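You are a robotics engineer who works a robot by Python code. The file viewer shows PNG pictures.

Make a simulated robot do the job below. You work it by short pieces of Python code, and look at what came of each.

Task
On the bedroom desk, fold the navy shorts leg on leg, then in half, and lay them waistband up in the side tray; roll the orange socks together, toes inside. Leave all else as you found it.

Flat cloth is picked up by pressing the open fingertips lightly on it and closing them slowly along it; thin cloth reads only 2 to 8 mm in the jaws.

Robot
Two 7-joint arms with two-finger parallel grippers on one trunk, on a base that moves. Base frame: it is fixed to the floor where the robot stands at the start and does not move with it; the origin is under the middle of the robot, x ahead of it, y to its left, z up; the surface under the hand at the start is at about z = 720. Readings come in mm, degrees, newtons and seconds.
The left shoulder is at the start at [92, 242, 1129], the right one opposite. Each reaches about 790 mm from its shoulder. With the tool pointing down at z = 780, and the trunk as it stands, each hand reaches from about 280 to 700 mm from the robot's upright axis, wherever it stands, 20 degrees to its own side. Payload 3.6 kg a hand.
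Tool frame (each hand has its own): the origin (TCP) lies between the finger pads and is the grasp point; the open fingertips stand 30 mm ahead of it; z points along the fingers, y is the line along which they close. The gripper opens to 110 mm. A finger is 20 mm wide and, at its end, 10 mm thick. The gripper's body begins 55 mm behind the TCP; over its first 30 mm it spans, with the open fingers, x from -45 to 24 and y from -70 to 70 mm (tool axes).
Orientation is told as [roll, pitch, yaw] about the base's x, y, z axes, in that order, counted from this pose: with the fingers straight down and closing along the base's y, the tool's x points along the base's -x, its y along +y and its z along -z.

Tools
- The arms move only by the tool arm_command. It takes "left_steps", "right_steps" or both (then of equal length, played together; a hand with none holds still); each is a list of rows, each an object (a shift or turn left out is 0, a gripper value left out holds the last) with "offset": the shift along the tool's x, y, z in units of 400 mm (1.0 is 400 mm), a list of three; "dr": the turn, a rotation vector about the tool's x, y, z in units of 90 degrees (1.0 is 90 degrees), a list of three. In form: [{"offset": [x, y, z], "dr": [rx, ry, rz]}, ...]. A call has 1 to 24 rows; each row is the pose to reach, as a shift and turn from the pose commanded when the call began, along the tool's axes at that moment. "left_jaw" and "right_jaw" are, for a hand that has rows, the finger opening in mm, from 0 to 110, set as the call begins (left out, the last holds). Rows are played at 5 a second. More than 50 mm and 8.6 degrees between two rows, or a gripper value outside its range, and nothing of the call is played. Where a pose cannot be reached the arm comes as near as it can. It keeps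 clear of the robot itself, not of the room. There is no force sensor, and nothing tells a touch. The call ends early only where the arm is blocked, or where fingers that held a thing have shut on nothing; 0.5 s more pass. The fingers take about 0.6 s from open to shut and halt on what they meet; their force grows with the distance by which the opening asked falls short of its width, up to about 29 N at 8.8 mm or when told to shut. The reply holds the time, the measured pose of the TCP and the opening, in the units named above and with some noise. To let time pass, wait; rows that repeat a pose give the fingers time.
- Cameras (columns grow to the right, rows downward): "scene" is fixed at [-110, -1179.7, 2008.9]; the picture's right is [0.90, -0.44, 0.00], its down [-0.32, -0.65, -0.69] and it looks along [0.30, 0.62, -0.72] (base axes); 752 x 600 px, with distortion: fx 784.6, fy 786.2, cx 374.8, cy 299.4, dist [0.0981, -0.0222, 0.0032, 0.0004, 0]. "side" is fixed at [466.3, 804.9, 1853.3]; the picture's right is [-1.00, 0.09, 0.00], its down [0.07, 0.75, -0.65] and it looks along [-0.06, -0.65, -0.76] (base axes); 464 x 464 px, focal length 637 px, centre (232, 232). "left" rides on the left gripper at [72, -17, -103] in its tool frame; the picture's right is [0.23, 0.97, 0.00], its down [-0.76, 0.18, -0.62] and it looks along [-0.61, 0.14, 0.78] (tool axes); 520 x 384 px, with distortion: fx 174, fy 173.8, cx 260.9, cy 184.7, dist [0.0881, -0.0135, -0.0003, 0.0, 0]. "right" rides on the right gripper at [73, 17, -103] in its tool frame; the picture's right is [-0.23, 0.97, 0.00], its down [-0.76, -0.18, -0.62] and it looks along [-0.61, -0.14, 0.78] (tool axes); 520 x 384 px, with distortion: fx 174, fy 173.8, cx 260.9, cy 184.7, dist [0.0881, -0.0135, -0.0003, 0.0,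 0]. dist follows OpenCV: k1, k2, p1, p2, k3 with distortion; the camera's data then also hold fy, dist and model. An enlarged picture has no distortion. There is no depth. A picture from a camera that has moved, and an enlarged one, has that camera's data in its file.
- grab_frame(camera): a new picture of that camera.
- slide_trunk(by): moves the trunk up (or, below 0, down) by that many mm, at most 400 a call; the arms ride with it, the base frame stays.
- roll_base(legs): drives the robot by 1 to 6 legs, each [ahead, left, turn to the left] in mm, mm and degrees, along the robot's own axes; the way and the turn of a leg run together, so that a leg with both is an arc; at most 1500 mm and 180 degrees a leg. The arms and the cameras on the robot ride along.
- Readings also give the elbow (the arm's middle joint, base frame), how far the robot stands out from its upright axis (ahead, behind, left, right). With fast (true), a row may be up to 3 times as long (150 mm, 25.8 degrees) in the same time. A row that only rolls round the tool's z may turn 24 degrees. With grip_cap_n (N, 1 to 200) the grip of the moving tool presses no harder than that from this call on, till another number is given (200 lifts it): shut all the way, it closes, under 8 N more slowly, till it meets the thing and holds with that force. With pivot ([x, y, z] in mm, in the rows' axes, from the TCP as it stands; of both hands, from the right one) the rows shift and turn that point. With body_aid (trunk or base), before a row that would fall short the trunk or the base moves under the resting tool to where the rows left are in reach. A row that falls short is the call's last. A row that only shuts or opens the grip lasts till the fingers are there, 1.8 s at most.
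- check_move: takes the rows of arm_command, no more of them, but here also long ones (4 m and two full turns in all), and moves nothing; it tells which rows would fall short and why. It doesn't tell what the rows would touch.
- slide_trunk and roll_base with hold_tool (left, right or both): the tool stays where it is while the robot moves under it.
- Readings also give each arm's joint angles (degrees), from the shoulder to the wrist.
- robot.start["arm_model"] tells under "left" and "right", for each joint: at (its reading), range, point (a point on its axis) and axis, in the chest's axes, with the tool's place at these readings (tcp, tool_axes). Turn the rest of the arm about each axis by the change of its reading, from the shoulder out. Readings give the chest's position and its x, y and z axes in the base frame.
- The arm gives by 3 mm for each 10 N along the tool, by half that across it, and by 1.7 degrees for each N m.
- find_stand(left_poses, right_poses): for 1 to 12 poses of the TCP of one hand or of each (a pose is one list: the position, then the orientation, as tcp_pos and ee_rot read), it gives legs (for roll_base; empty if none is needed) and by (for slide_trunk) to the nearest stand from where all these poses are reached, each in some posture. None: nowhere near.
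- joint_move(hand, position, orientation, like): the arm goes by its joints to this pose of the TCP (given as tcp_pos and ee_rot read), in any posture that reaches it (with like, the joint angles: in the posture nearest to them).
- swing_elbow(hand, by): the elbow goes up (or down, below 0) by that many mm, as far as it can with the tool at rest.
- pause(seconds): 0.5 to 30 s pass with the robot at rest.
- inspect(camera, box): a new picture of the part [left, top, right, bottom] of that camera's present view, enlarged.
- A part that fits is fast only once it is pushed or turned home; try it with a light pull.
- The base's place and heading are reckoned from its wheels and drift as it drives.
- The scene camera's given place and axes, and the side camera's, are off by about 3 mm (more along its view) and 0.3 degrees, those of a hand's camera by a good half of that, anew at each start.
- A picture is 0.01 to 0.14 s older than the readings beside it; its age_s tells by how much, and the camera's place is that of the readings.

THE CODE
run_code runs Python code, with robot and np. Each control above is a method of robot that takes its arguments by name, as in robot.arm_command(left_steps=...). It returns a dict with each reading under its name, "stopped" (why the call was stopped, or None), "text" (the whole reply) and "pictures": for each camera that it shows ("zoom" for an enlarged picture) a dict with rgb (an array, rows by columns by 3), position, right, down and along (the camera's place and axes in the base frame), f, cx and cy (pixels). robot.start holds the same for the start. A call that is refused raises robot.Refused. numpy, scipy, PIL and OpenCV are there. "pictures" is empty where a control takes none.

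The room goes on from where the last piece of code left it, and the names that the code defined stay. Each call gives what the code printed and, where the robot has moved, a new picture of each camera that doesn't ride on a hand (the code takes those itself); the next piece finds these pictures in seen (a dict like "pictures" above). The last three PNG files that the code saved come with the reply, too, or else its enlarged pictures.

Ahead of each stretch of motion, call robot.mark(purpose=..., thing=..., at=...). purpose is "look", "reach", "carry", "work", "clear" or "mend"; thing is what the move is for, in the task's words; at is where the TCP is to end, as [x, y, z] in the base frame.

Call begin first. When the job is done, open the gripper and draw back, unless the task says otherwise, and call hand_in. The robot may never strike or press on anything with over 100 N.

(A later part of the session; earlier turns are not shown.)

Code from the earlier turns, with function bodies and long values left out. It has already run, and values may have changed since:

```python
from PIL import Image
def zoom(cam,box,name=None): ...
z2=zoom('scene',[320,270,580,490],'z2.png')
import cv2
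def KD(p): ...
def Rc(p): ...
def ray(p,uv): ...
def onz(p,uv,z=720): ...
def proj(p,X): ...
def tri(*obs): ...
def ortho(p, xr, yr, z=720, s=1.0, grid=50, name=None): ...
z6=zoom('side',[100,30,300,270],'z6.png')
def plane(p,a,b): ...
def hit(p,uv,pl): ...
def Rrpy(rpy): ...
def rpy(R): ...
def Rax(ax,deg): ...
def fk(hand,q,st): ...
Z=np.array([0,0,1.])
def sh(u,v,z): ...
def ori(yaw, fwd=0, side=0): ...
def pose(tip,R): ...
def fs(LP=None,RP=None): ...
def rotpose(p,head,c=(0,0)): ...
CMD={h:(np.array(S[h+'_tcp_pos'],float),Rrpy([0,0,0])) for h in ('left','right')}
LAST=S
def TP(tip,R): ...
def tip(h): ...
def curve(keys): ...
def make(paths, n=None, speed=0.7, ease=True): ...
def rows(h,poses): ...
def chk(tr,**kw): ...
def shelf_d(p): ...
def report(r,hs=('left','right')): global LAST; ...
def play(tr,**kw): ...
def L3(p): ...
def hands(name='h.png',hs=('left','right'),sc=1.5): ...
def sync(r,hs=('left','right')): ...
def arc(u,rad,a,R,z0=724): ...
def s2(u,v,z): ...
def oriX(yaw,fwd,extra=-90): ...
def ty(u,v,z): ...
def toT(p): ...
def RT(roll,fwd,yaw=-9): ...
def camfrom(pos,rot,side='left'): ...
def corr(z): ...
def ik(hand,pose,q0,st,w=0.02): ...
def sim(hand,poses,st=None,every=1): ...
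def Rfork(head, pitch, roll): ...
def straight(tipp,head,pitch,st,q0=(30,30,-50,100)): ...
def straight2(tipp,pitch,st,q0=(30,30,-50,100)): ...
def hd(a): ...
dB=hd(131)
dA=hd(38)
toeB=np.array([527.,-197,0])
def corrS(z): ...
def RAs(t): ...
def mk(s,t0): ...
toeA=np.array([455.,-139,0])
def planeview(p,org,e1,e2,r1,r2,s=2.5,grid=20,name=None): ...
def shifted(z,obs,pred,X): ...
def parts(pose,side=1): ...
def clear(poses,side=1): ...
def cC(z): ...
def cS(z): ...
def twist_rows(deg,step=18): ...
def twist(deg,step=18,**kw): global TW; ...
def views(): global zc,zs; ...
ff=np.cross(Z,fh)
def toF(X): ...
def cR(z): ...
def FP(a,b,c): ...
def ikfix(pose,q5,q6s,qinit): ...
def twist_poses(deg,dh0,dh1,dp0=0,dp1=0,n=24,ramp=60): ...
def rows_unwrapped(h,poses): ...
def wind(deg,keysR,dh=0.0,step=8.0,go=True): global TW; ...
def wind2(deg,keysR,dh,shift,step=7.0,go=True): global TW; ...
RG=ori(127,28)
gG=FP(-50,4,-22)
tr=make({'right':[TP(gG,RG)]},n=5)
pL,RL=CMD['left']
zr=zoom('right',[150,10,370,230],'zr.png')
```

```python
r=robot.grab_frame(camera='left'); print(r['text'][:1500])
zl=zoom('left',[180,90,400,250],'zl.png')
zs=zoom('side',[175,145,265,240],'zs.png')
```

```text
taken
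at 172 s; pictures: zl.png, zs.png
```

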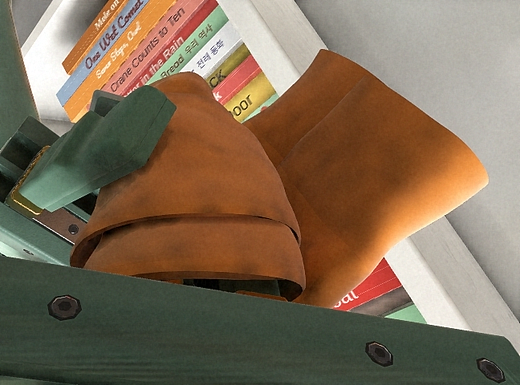

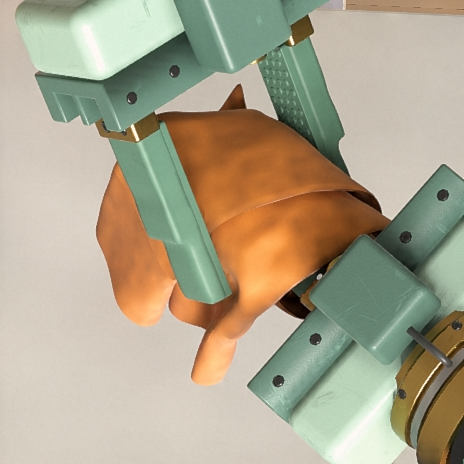

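```python
report(LAST)
pl=np.array(LAST['left_tcp_pos']);Rl=Rrpy(LAST['left_ee_rot'])
print('left tip now',toF(pl+30*Rl[:,2]), (pl+30*Rl[:,2]-tip('left')).round(1), 'ff comp',((pl+30*Rl[:,2]-tip('left'))@ff).round(1))
print('left y',Rl[:,1],'.ff',Rl[:,1]@ff,'.Z',Rl[2,1],' x.ff',Rl[:,0]@ff)
# locate fork tip in right-hand tool frame by picture
pr=np.array(LAST['right_tcp_pos']);Rr=Rrpy(LAST['right_ee_rot'])
for s in (0,-20,-40,-60):
    X=pl+(30+s)*Rl[:,2]; print(s,(Rr.T@(X-pr)).round(1))
im=zr['rgb'].copy()
for s in (30,):
  for a in (-10,10):
    for b in (-12,-2,2,12):
        X=pl+s*Rl[:,2]+a*Rl[:,0]+b*Rl[:,1]
        u=proj(zr,X); cv2.circle(im,(int(u[0]),int(u[1])),2,(0,255,255),-1)
Image.fromarray(cv2.resize(im,None,fx=2,fy=2,interpolation=cv2.INTER_CUBIC)).save('a.png')
```

```text
left tcp [ 396.3  -48.1 1004.1] rot [-101.0, -58.3, 46.7] tip [ 414.4  -71.8 1007.1] err [2.3 2.9 0.1] [-0.1  0.2  0.2] w 3.8 elb [195.2, 342.0, 1123.0] q [106.5, 68.4, -132.6, 138.7, -68.3, -44.9, -172.2]
right tcp [ 407.7  -50.7 1012.3] rot [0.0, -28.2, 127.4] tip [399.1 -39.4 985.9] err [-1.3 -0.2  0.6] [0.2 0.1 0.4] w 57.0 elb [372.0, -385.9, 1100.9] q [94.2, -1.7, -70.8, 78.3, 133.9, -107.2, -13.1]
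t 171.0 base [-30.0, -184.2, 0.2] chest [42.7, -182.4, 1134.1]
left tip now [-15.   3.  -0.] [2.4 3.  0.1] ff comp 3.6
left y [ 0.71164689  0.47696044 -0.51581726] .ff 0.8566845333664481 .Z -0.5158172568236641  x.ff -0.5129355483456977
0 [20.8  7.5 -5.3]
-20 [4.2 7.5 5.9]
-40 [-12.3   7.5  17.1]
-60 [-28.9   7.4  28.2]
at 172 s; pictures: a.png
```

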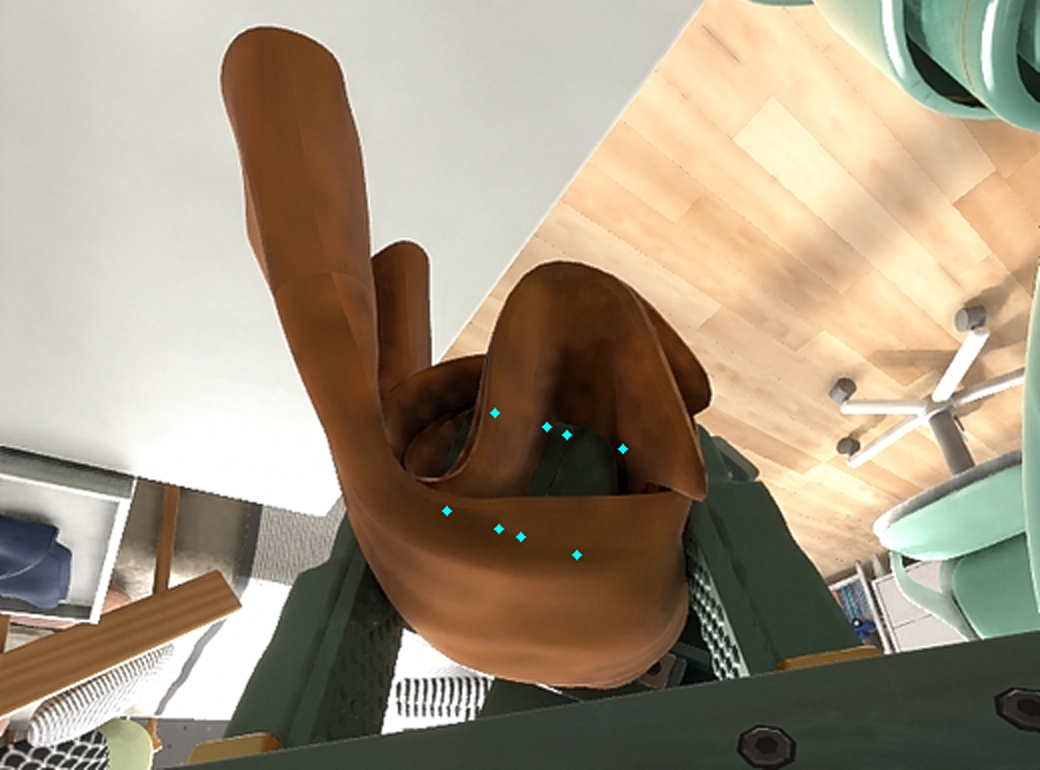

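```python
pR,RR=CMD['right']
tg=(pR+9*RR[:,1],RR)
robot.mark(purpose='work',thing='orange socks (roll)',at=[float(v) for v in tg[0].round()])
r=play(make({'right':[tg]},n=3),right_jaw=46,grip_cap_n=6)
report(r,('left',))
views(); zr=zoom('right',[150,10,370,230],'zr.png')
```

```text
right tcp [ 402.5  -55.3 1012.3] rot [-0.2, -27.8, 127.1] tip [394.1 -44.1 985.8] err [0.6 0.6 0.6] [-0.1 -0.3  0. ] w 52.8 elb [373.0, -393.0, 1100.1] q [94.2, -0.5, -71.1, 81.0, 133.4, -106.6, -11.6]
t 172.6 base [-30.0, -184.2, 0.2] chest [42.6, -182.5, 1134.1]
["right joints allow a turn about the tool's z of: [210.0, -190.0]"]
left tcp [ 393.4  -51.  1004.3] rot [-101.0, -58.4, 46.4] tip [ 411.4  -74.8 1007.3] err [-0.6  0.   0.3] [-0.   0.1 -0.1] w 3.8 elb [196.0, 340.9, 1122.0] q [106.3, 68.1, -132.7, 139.1, -68.0, -45.1, -172.7]
t 172.6 base [-30.0, -184.2, 0.2] chest [42.6, -182.5, 1134.1]
at 173 s; pictures: scene, side, z2.png, o.png, zr.png
```

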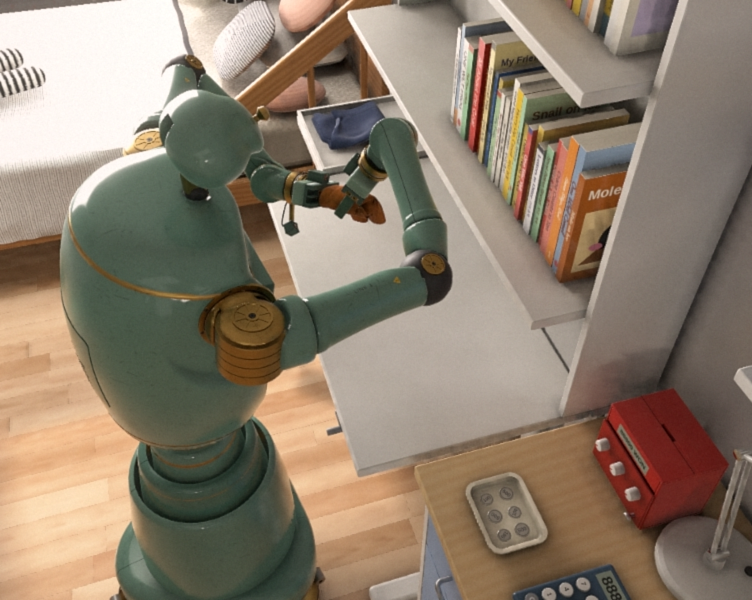

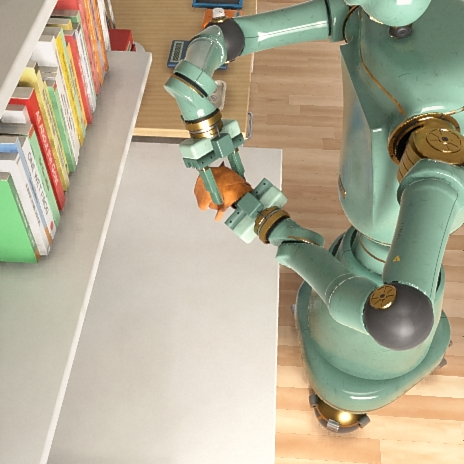

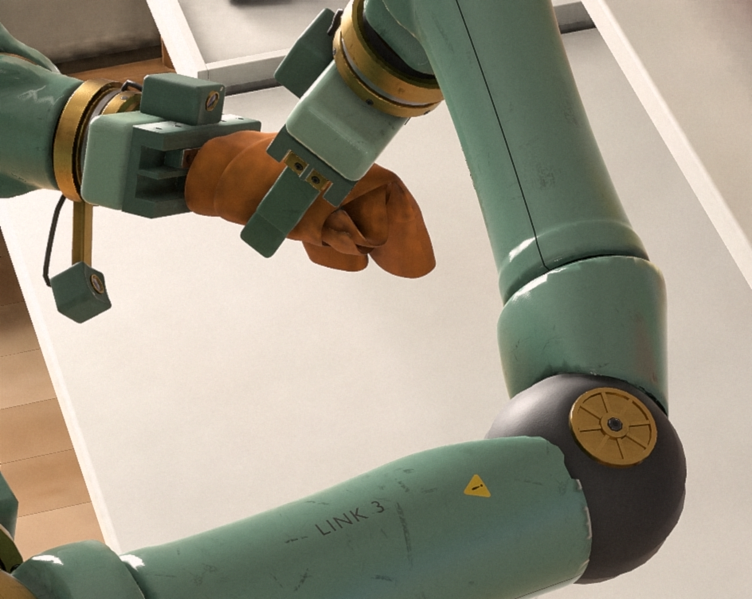

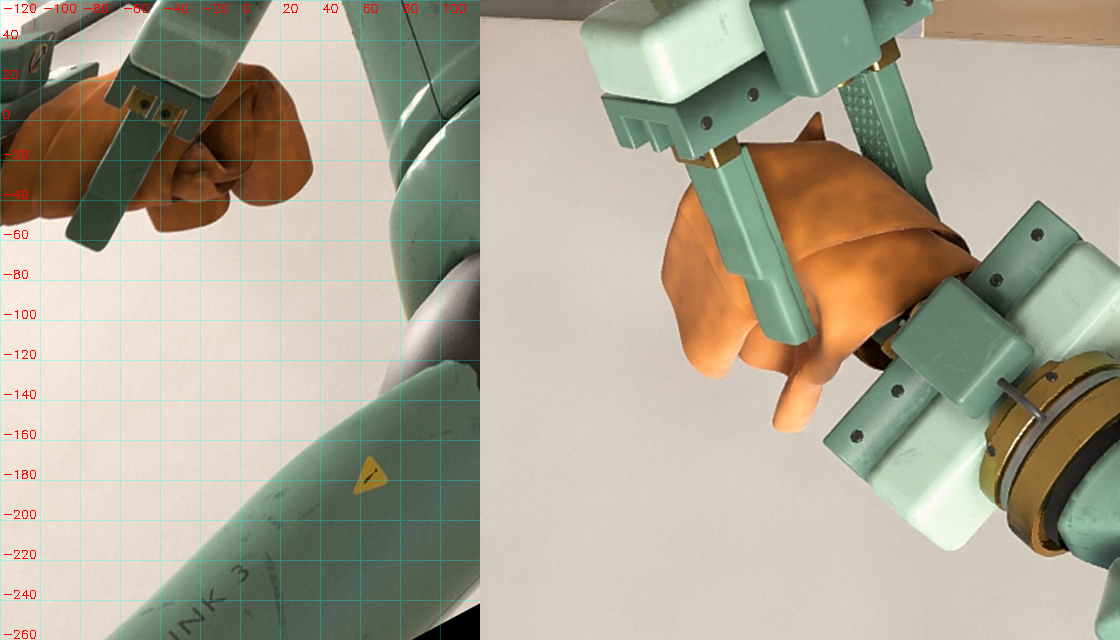

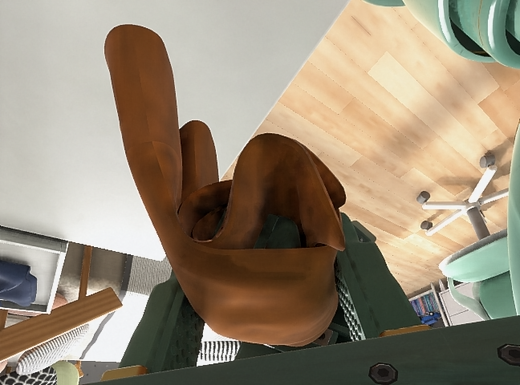

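```python
pL,RL=CMD['left']
tg=(pL-28*RL[:,2],RL)
robot.mark(purpose='work',thing='orange socks: toes into the roll',at=[float(v) for v in tg[0].round()])
r=play(make({'left':[tg]},n=6))
report(r,('right',))
views(); zr=zoom('right',[150,10,370,230],'zr.png')
```

```text
left tcp [ 377.6  -28.7 1001.8] rot [-101.1, -58.3, 46.4] tip [ 395.5  -52.6 1004.8] err [0.4 0.1 0.6] [-0.1  0.1 -0.2] w 3.8 elb [150.9, 358.0, 1107.2] q [98.0, 77.1, -124.8, 140.7, -79.7, -38.0, -168.8]
t 174.3 base [-30.0, -184.2, 0.2] chest [43.0, -182.4, 1133.1]
["left joints allow a turn about the tool's z of: [0.0, -340.0]"]
right tcp [ 401.5  -54.2 1012.2] rot [-0.2, -28.2, 127.3] tip [393.  -42.9 985.8] err [-0.4  1.7  0.5] [ 0.3 -0.   0.2] w 47.7 elb [372.9, -392.0, 1098.8] q [94.1, -0.6, -70.9, 80.9, 133.6, -106.5, -11.7]
t 174.3 base [-30.0, -184.2, 0.2] chest [43.0, -182.4, 1133.1]
at 175 s; pictures: scene, side, z2.png, o.png, zr.png
```

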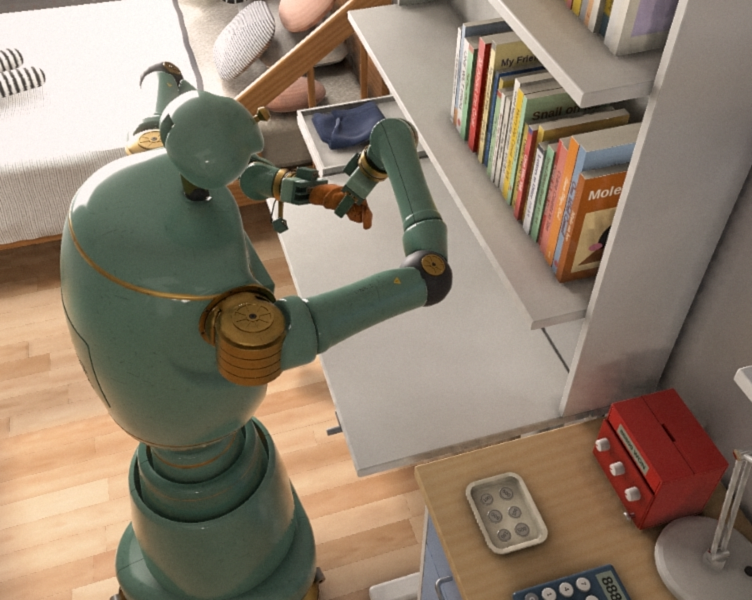

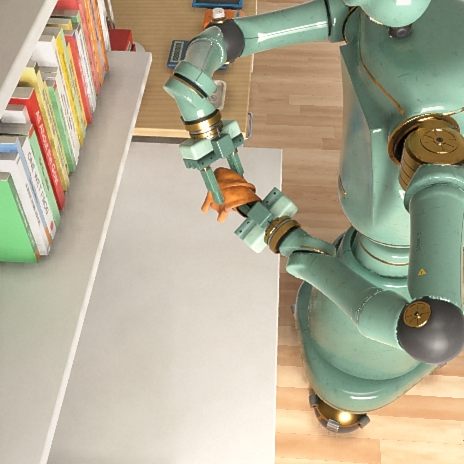

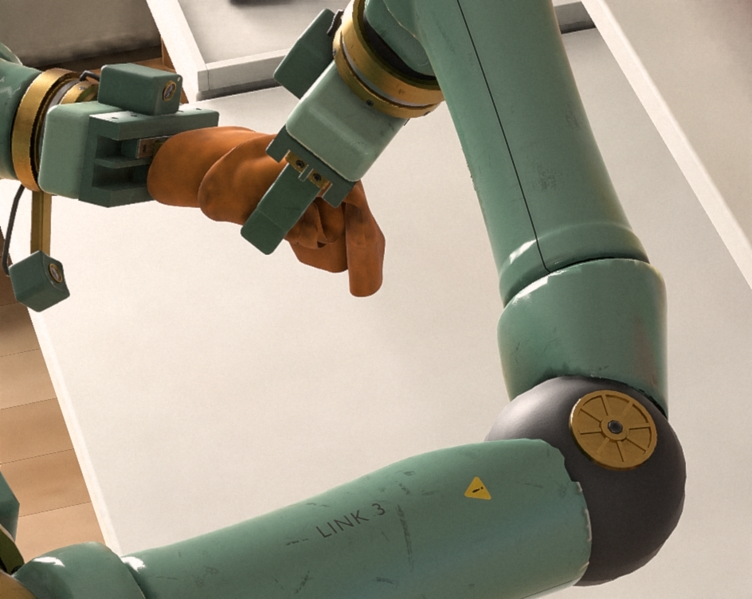

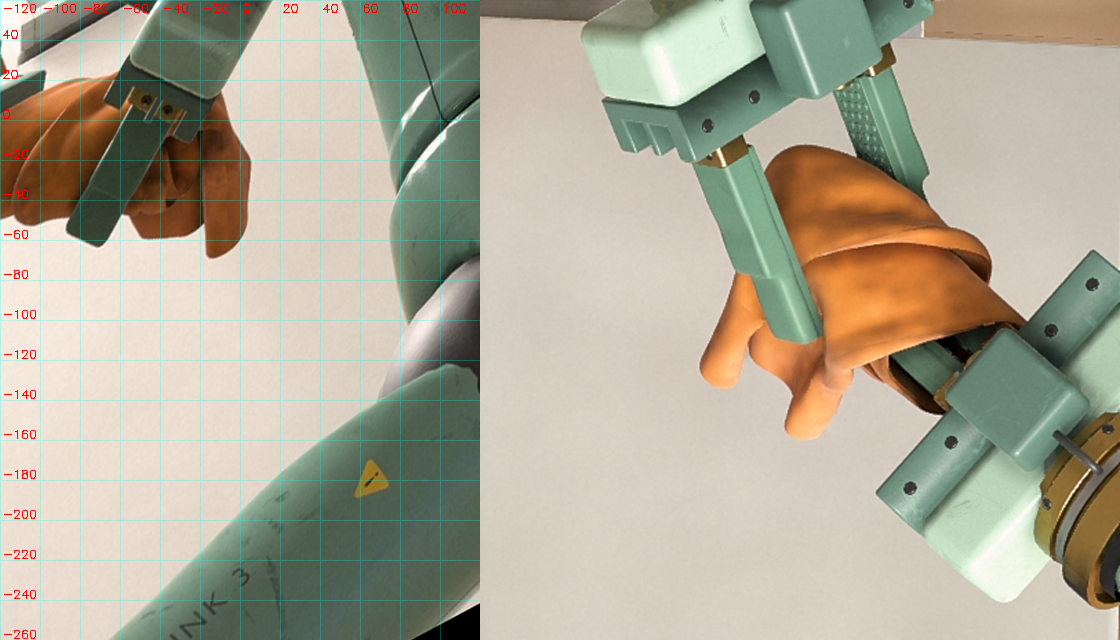

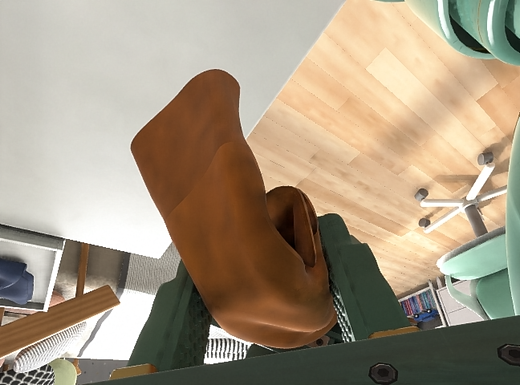

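```python
zc=zoom('scene',[300,165,395,241],'z2.png'); zl=zoom('left',[170,80,410,257],'zl.png'); zs=zoom('side',[190,155,270,235],'zs.png')
a=cv2.resize(zl['rgb'],None,fx=1.5,fy=1.5,interpolation=cv2.INTER_CUBIC); Image.fromarray(a).save('zl.png')
a=cv2.resize(zs['rgb'],None,fx=1.5,fy=1.5,interpolation=cv2.INTER_CUBIC); Image.fromarray(a).save('zs.png')
```

```text
at 175 s; pictures: z2.png, zl.png, zs.png
```

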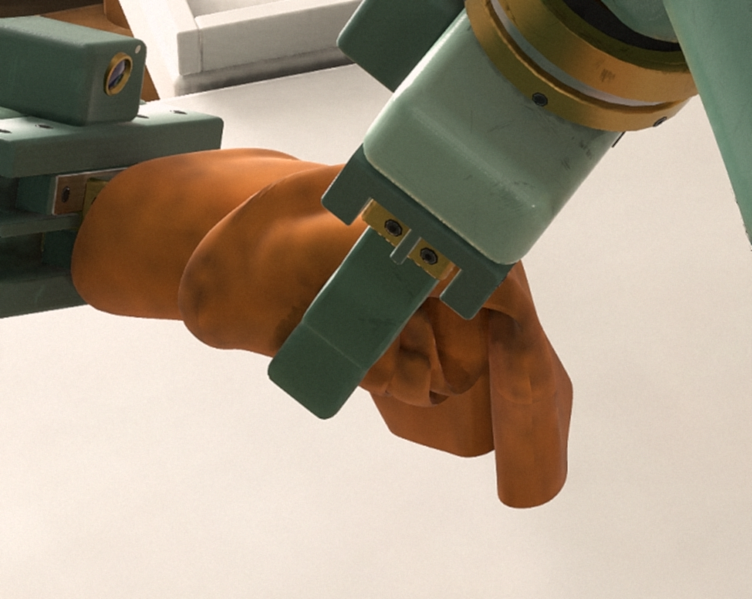

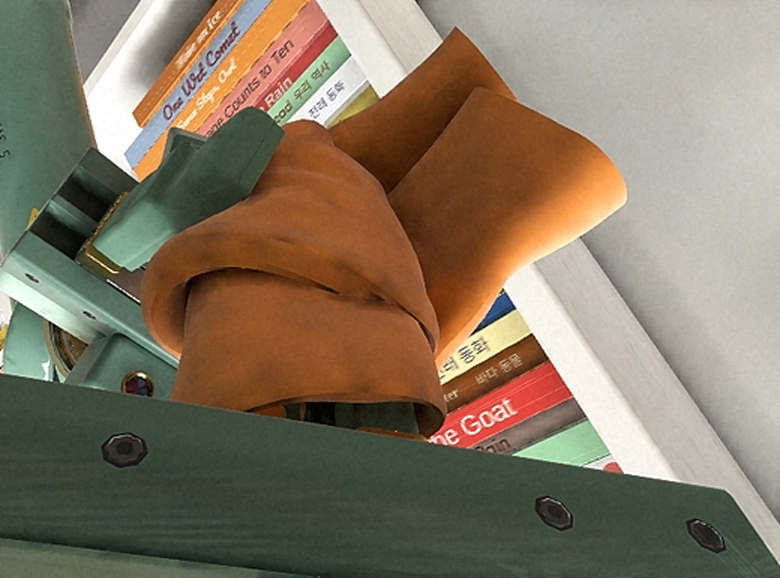

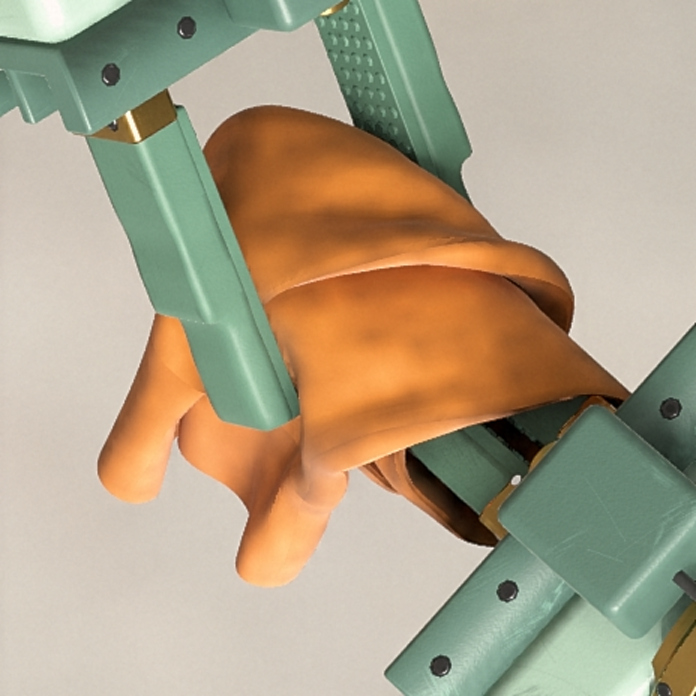

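```python
pL,RL=CMD['left']
tg=(pL-22*RL[:,2],RL)
seq=[CMD['left']]*2+make({'left':[tg]},n=6)['left']
tr={'left':seq,'right':[CMD['right']]*len(seq)}
chk(tr)
robot.mark(purpose='clear',thing='orange socks: slide left fingers out of the roll',at=[float(v) for v in tg[0].round()])
r=play(tr,left_jaw=10,right_jaw=18)
views(); zr=zoom('right',[150,10,370,230],'zr.png')
```

```text
every row is in reach
left tcp [364.  -10.5 999.6] rot [-101.2, -58.2, 46.4] tip [ 381.9  -34.4 1002.7] err [0.  0.8 0.6] [-0.3  0.2 -0.3] w 9.0 elb [120.9, 366.0, 1108.0] q [97.9, 82.7, -126.2, 141.4, -89.8, -36.4, -161.6]
right tcp [ 402.   -55.3 1011.9] rot [-0.3, -28.0, 127.2] tip [393.6 -44.  985.4] err [0.1 0.6 0.2] [ 0.2 -0.2  0.1] w 42.2 elb [372.9, -392.9, 1099.0] q [94.2, -0.4, -71.0, 81.1, 133.5, -106.5, -11.6]
t 177.5 base [-30.0, -184.2, 0.2] chest [43.0, -182.4, 1133.1]
["left joints allow a turn about the tool's z of: [10.0, -330.0]", "right joints allow a turn about the tool's z of: [210.0, -190.0]"]
at 180 s; pictures: scene, side, z2.png, o.png, zr.png
```

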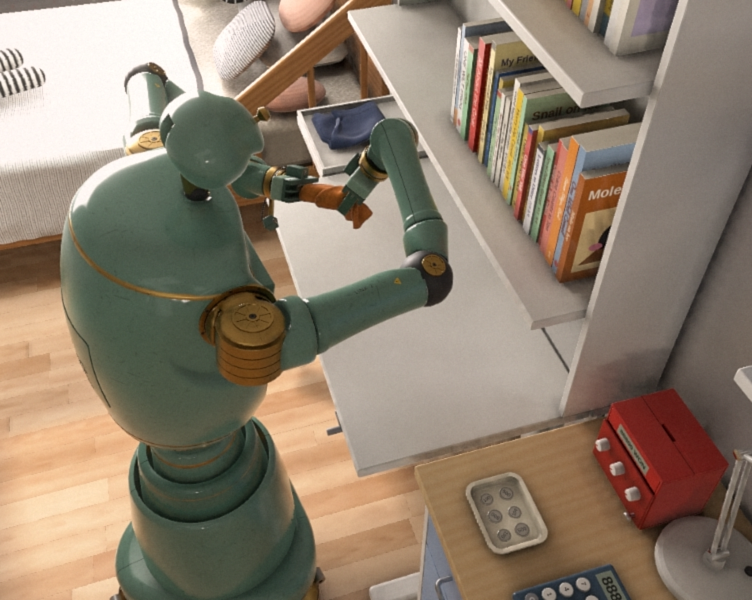

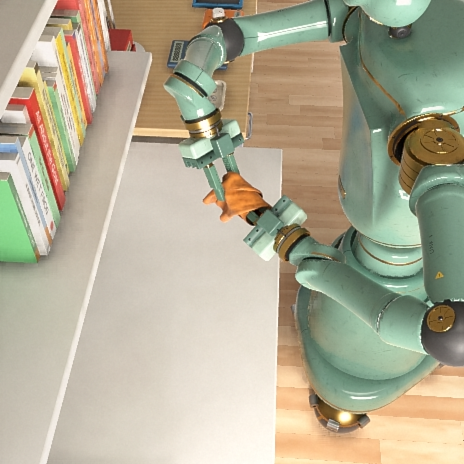

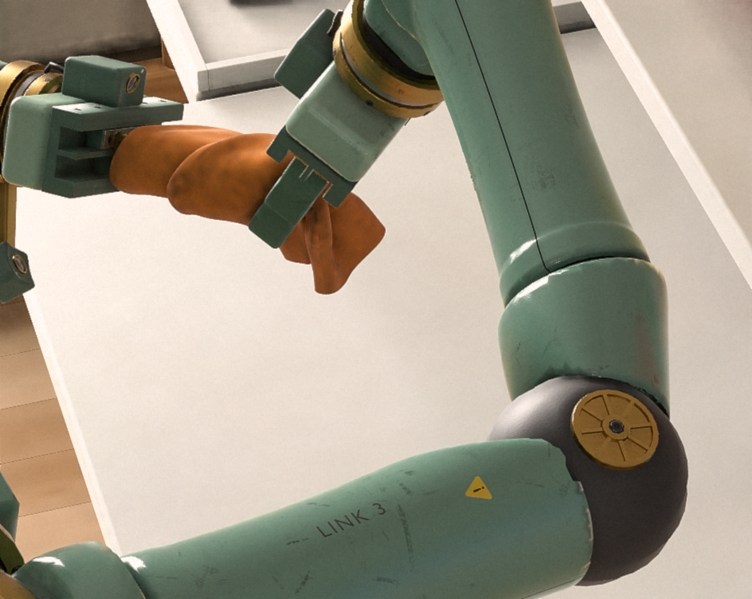

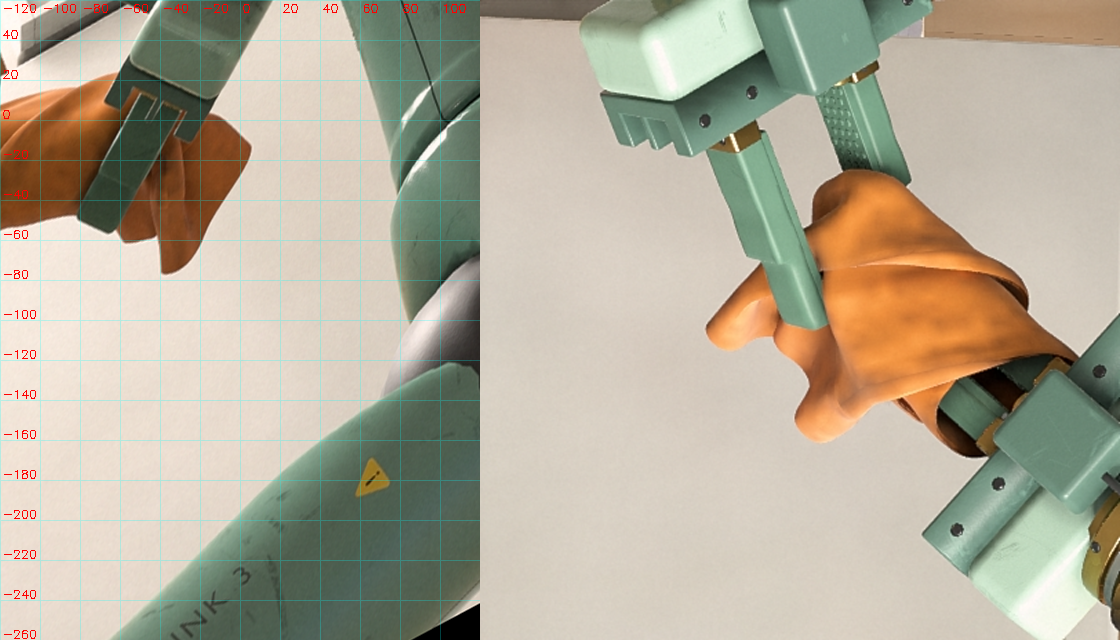

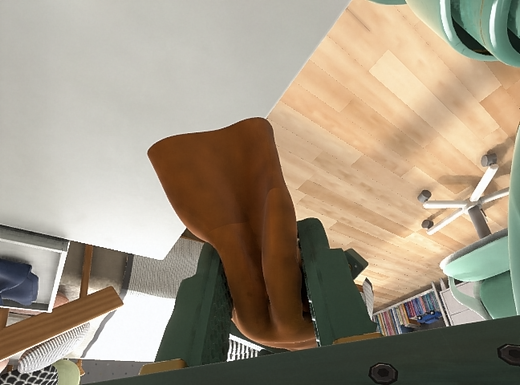

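```python
zc=zoom('scene',[285,165,385,245],'z2.png'); zl=zoom('left',[170,80,410,257],'zl.png'); zs=zoom('side',[195,160,280,245],'zs.png')
a=cv2.resize(zl['rgb'],None,fx=1.5,fy=1.5,interpolation=cv2.INTER_CUBIC); Image.fromarray(a).save('zl.png')
a=cv2.resize(zs['rgb'],None,fx=1.5,fy=1.5,interpolation=cv2.INTER_CUBIC); Image.fromarray(a).save('zs.png')
import os; print(sorted(os.listdir('.')), os.getcwd())
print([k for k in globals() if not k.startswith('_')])
```

```text
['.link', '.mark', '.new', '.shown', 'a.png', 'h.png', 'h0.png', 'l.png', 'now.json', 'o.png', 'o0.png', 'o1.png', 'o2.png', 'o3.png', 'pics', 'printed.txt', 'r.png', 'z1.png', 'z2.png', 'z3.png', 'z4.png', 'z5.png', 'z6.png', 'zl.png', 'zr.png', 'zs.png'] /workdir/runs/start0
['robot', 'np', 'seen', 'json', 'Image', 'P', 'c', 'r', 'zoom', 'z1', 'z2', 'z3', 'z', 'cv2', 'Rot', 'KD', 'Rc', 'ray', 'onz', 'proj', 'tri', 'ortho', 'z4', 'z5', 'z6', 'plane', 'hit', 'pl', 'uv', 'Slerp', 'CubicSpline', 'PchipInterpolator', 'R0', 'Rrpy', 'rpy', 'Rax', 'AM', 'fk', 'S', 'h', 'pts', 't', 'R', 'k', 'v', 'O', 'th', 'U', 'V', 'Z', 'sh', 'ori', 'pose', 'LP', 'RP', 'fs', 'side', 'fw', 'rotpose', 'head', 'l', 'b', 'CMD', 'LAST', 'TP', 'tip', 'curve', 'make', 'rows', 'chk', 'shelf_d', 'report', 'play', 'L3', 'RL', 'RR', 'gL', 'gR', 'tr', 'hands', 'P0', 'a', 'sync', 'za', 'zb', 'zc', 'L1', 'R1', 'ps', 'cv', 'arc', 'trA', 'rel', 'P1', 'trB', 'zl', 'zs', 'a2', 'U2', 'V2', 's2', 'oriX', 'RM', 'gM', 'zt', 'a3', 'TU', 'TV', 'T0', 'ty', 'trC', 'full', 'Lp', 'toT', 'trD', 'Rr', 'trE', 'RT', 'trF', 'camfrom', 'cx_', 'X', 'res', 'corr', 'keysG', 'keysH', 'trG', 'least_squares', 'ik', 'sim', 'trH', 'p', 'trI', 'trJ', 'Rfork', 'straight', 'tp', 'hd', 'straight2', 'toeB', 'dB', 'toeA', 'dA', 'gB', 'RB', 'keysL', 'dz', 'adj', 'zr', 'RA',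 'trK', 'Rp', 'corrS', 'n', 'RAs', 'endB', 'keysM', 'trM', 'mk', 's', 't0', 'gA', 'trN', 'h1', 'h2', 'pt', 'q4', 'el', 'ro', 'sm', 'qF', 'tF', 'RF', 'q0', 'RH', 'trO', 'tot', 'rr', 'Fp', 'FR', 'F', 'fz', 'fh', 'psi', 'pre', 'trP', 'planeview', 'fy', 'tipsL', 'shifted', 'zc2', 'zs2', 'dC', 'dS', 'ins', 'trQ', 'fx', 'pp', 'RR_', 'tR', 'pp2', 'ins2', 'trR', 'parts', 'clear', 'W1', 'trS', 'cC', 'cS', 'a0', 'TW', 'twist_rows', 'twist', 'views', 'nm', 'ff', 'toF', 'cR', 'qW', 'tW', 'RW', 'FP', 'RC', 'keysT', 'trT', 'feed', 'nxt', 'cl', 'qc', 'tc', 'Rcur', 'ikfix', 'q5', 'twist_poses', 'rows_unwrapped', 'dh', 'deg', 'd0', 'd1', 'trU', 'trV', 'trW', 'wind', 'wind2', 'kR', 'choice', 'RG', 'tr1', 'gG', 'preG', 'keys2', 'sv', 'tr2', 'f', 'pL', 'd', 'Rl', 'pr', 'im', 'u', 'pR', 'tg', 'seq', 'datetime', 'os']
at 183 s; pictures: z2.png, zl.png, zs.png
```

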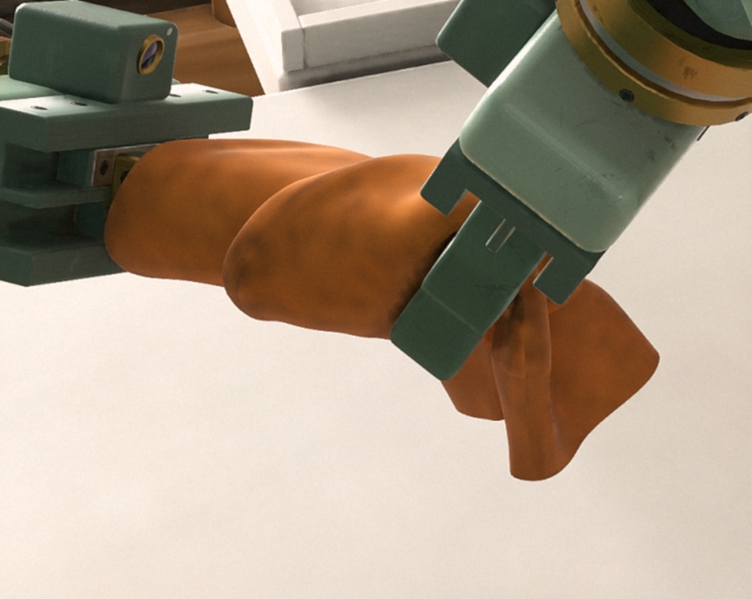

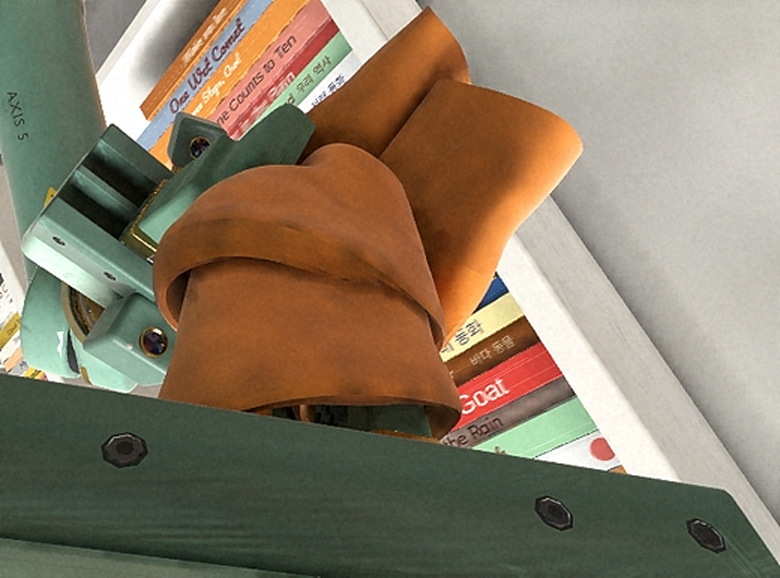

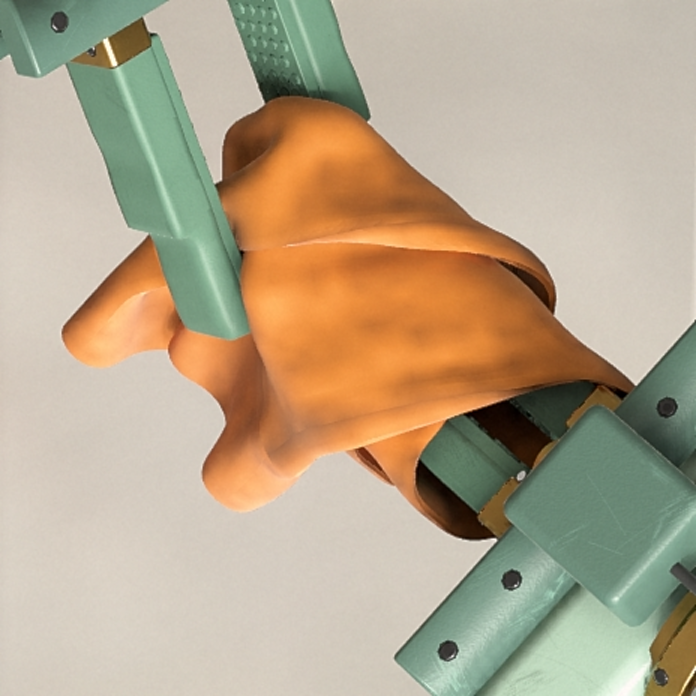

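```python
print(toeA,dA,toeB,dB)
ims=[]
for n_ in ('z1','z2','z3','z4','z5','z6','za','zb','zc2','zs2'):
    z_=globals()[n_]; 
    ims.append(cv2.putText(cv2.resize(z_['rgb'],(400,340)).copy(),n_,(5,20),0,0.7,(255,0,0),2))
Image.fromarray(np.vstack([np.hstack(ims[:5]),np.hstack(ims[5:])])).save('a.png')
```

```text
[ 455. -139.    0.] [0.78801075 0.61566148 0.        ] [ 527. -197.    0.] [-0.65605903  0.75470958  0.        ]
at 183 s; pictures: a.png
```

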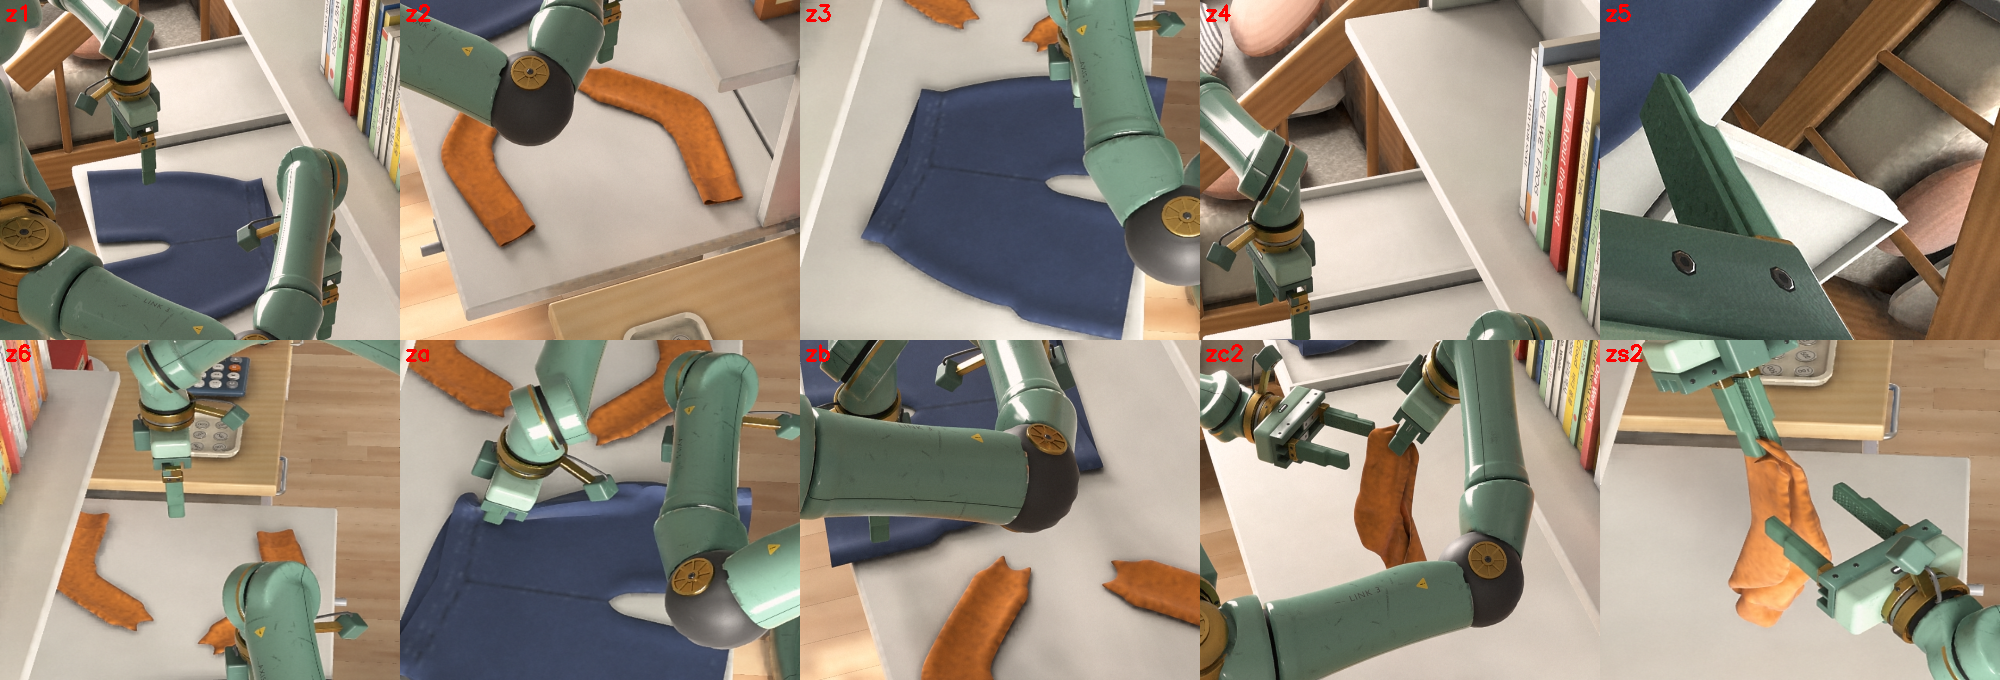

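```python
a=ortho(z2,(250,750),(-480,-80),z=724,s=1.6,grid=50); b=ortho(z6,(250,750),(-480,-80),z=724,s=1.6,grid=50)
Image.fromarray(np.hstack([a,b])).save('a.png')
```

```text
at 183 s; pictures: a.png
```

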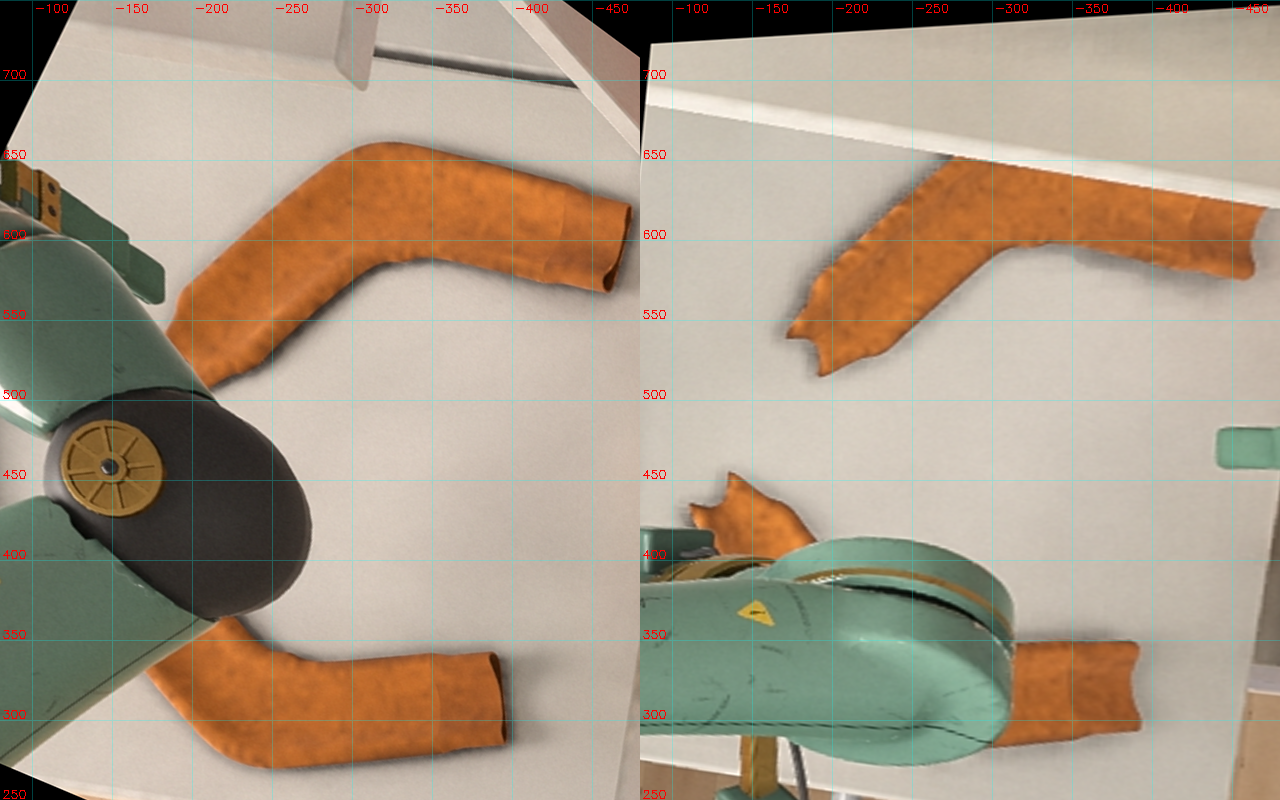

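```python
robot.mark(purpose='work',thing='orange socks (hold the roll)',at=[float(v) for v in CMD['right'][0].round()])
r=play({'right':[CMD['right']]},right_jaw=0,grip_cap_n=20)
pL,RL=CMD['left']
tg=(pL-14*RL[:,2],RL)
tr={'left':[CMD['left']]+make({'left':[tg]},n=4)['left']}
robot.mark(purpose='clear',thing='orange socks: slide left fingers out of the roll',at=[float(v) for v in tg[0].round()])
r=play(tr,left_jaw=12); report(r,('right',))
def views2(bc=[280,160,385,244],bs=[195,160,290,255]):
    global zc,zl,zs,zr
    zc=zoom('scene',bc,'z2.png'); zl=zoom('left',[170,80,410,257]); zs=zoom('side',bs); zr=zoom('right',[150,40,390,217])
    a=cv2.resize(zs['rgb'],None,fx=1.5,fy=1.5,interpolation=cv2.INTER_CUBIC); Image.fromarray(a).save('zs.png')
    a=cv2.resize(np.hstack([zl['rgb'],zr['rgb']]),None,fx=1.4,fy=1.4,interpolation=cv2.INTER_CUBIC); Image.fromarray(a).save('zl.png')
views2()
```

```text
right tcp [ 403.4  -56.9 1011.8] rot [-0.4, -27.9, 127.4] tip [395.  -45.6 985.3] err [ 1.5 -1.   0.1] [ 0.1 -0.3  0.2] w 9.6 elb [374.1, -394.0, 1099.1] q [94.2, -0.2, -71.0, 81.1, 133.6, -106.7, -11.9]
t 184.9 base [-30.0, -184.2, 0.2] chest [42.9, -182.4, 1133.1]
["right joints allow a turn about the tool's z of: [210.0, -190.0]"]
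left tcp [ 3.558e+02 -7.000e-01  9.979e+02] rot [-101.3, -58.1, 46.4] tip [ 373.7  -24.6 1001. ] err [ 0.2 -0.5  0.3] [-0.4  0.2 -0.4] w 9.9 elb [104.0, 369.0, 1109.0] q [97.6, 85.8, -126.7, 141.7, -95.8, -36.0, -157.0]
t 186.4 base [-30.0, -184.2, 0.2] chest [42.9, -182.3, 1133.1]
["left joints allow a turn about the tool's z of: [10.0, -330.0]"]
right tcp [ 401.2  -53.6 1012.1] rot [-0.5, -28.4, 127.3] tip [392.8 -42.1 985.7] err [-0.7  2.3  0.4] [ 0.6 -0.1  0.1] w 8.6 elb [373.0, -392.1, 1098.1] q [94.0, -0.5, -70.9, 81.1, 133.2, -106.1, -11.8]
t 186.4 base [-30.0, -184.2, 0.2] chest [42.9, -182.3, 1133.1]
at 187 s; pictures: scene, side, z2.png, zs.png, zl.png
```

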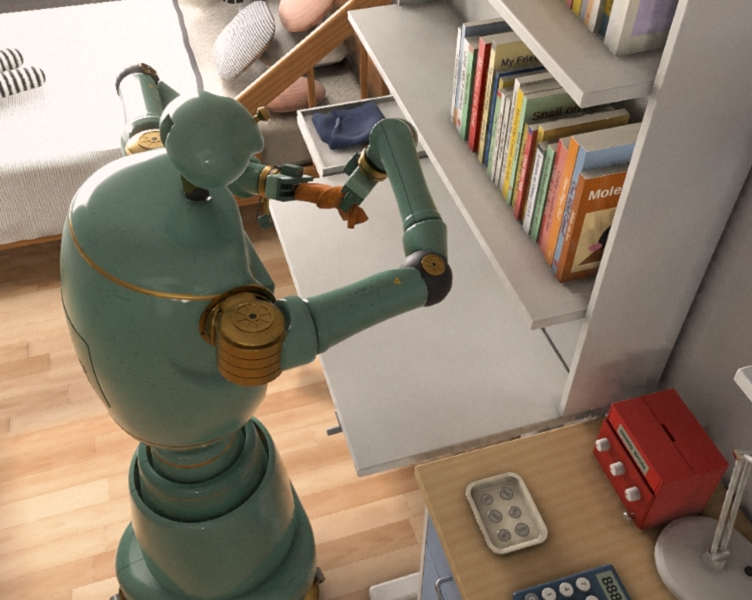

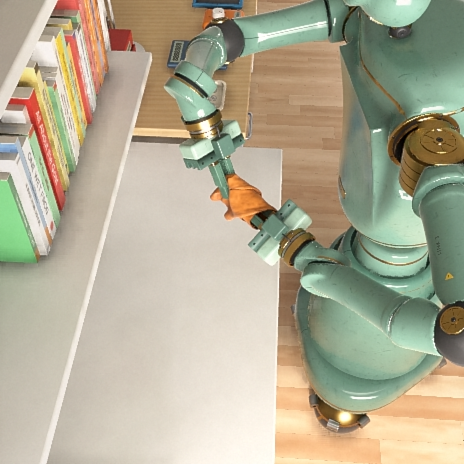

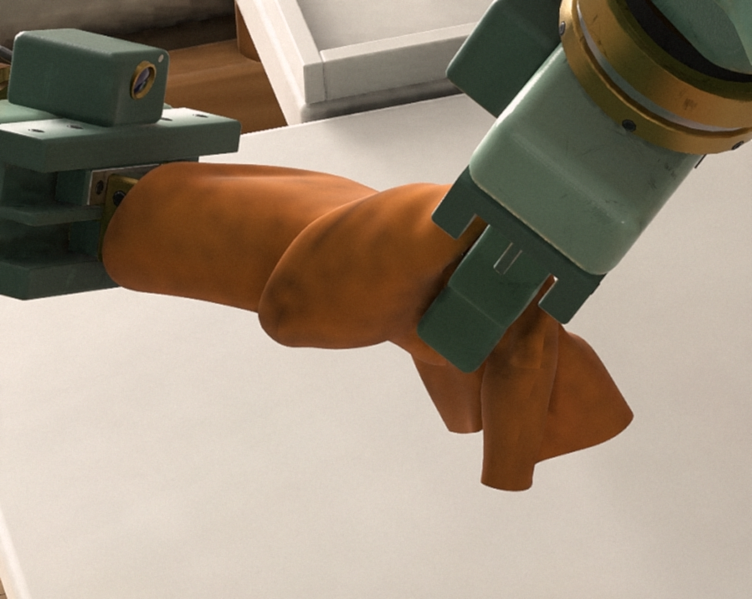

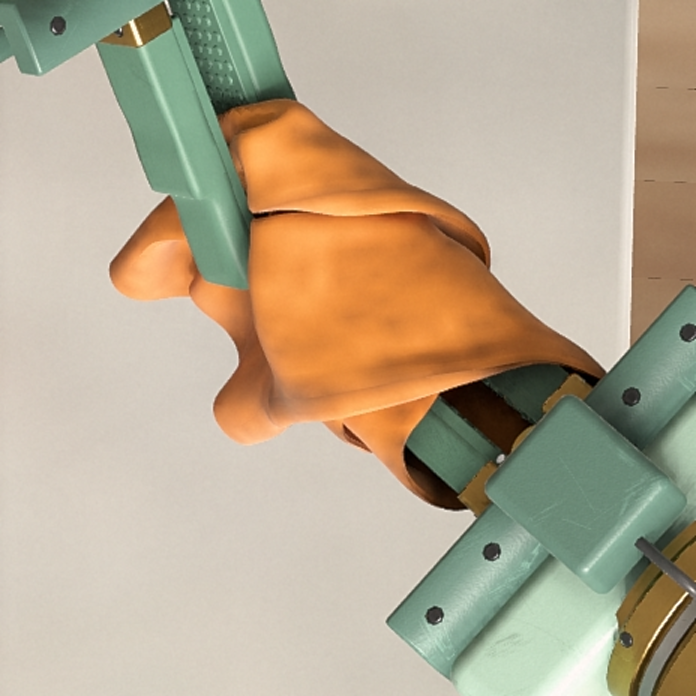

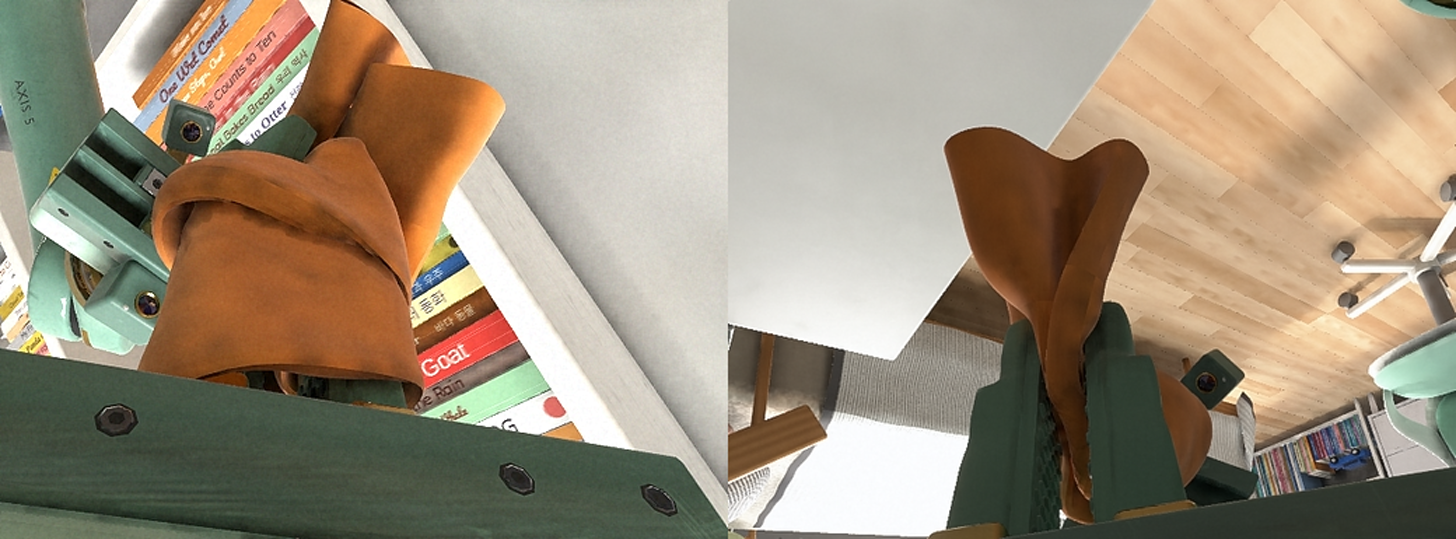

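```python
pL,RL=CMD['left']
RL2=RL@Rax(Z,-40)
tg=(pL+18*RL[:,2],RL2)
tr=make({'left':[tg]},n=7); chk(tr)
robot.mark(purpose='mend',thing='orange socks: slacken the roll on the left fingers',at=[float(v) for v in tg[0].round()])
r=play(tr,left_jaw=7.5); report(r,('right',))
views2()
```

```text
every row is in reach
left tcp [365.4 -10.2 998.8] rot [-95.7, -18.8, 39.1] tip [ 383.5  -34.  1001.6] err [-1.   4.3 -0.6] [0.2 0.3 0.1] w 7.0 elb [120.1, 365.9, 1107.0] q [95.6, 83.0, -123.5, 141.6, -88.7, -35.5, -123.2]
t 190.1 base [-30.0, -184.2, 0.2] chest [43.1, -182.4, 1133.1]
["left joints allow a turn about the tool's z of: [40.0, -290.0]"]
right tcp [ 404.7  -58.9 1012.2] rot [0.0, -27.5, 127.1] tip [396.3 -47.9 985.6] err [ 2.8 -3.   0.5] [-0.4 -0.3  0.1] w 8.3 elb [374.0, -394.1, 1101.1] q [94.6, -0.1, -71.2, 80.8, 134.1, -107.2, -11.7]
t 190.1 base [-30.0, -184.2, 0.2] chest [43.1, -182.4, 1133.1]
at 190 s; pictures: scene, side, z2.png, zs.png, zl.png
```

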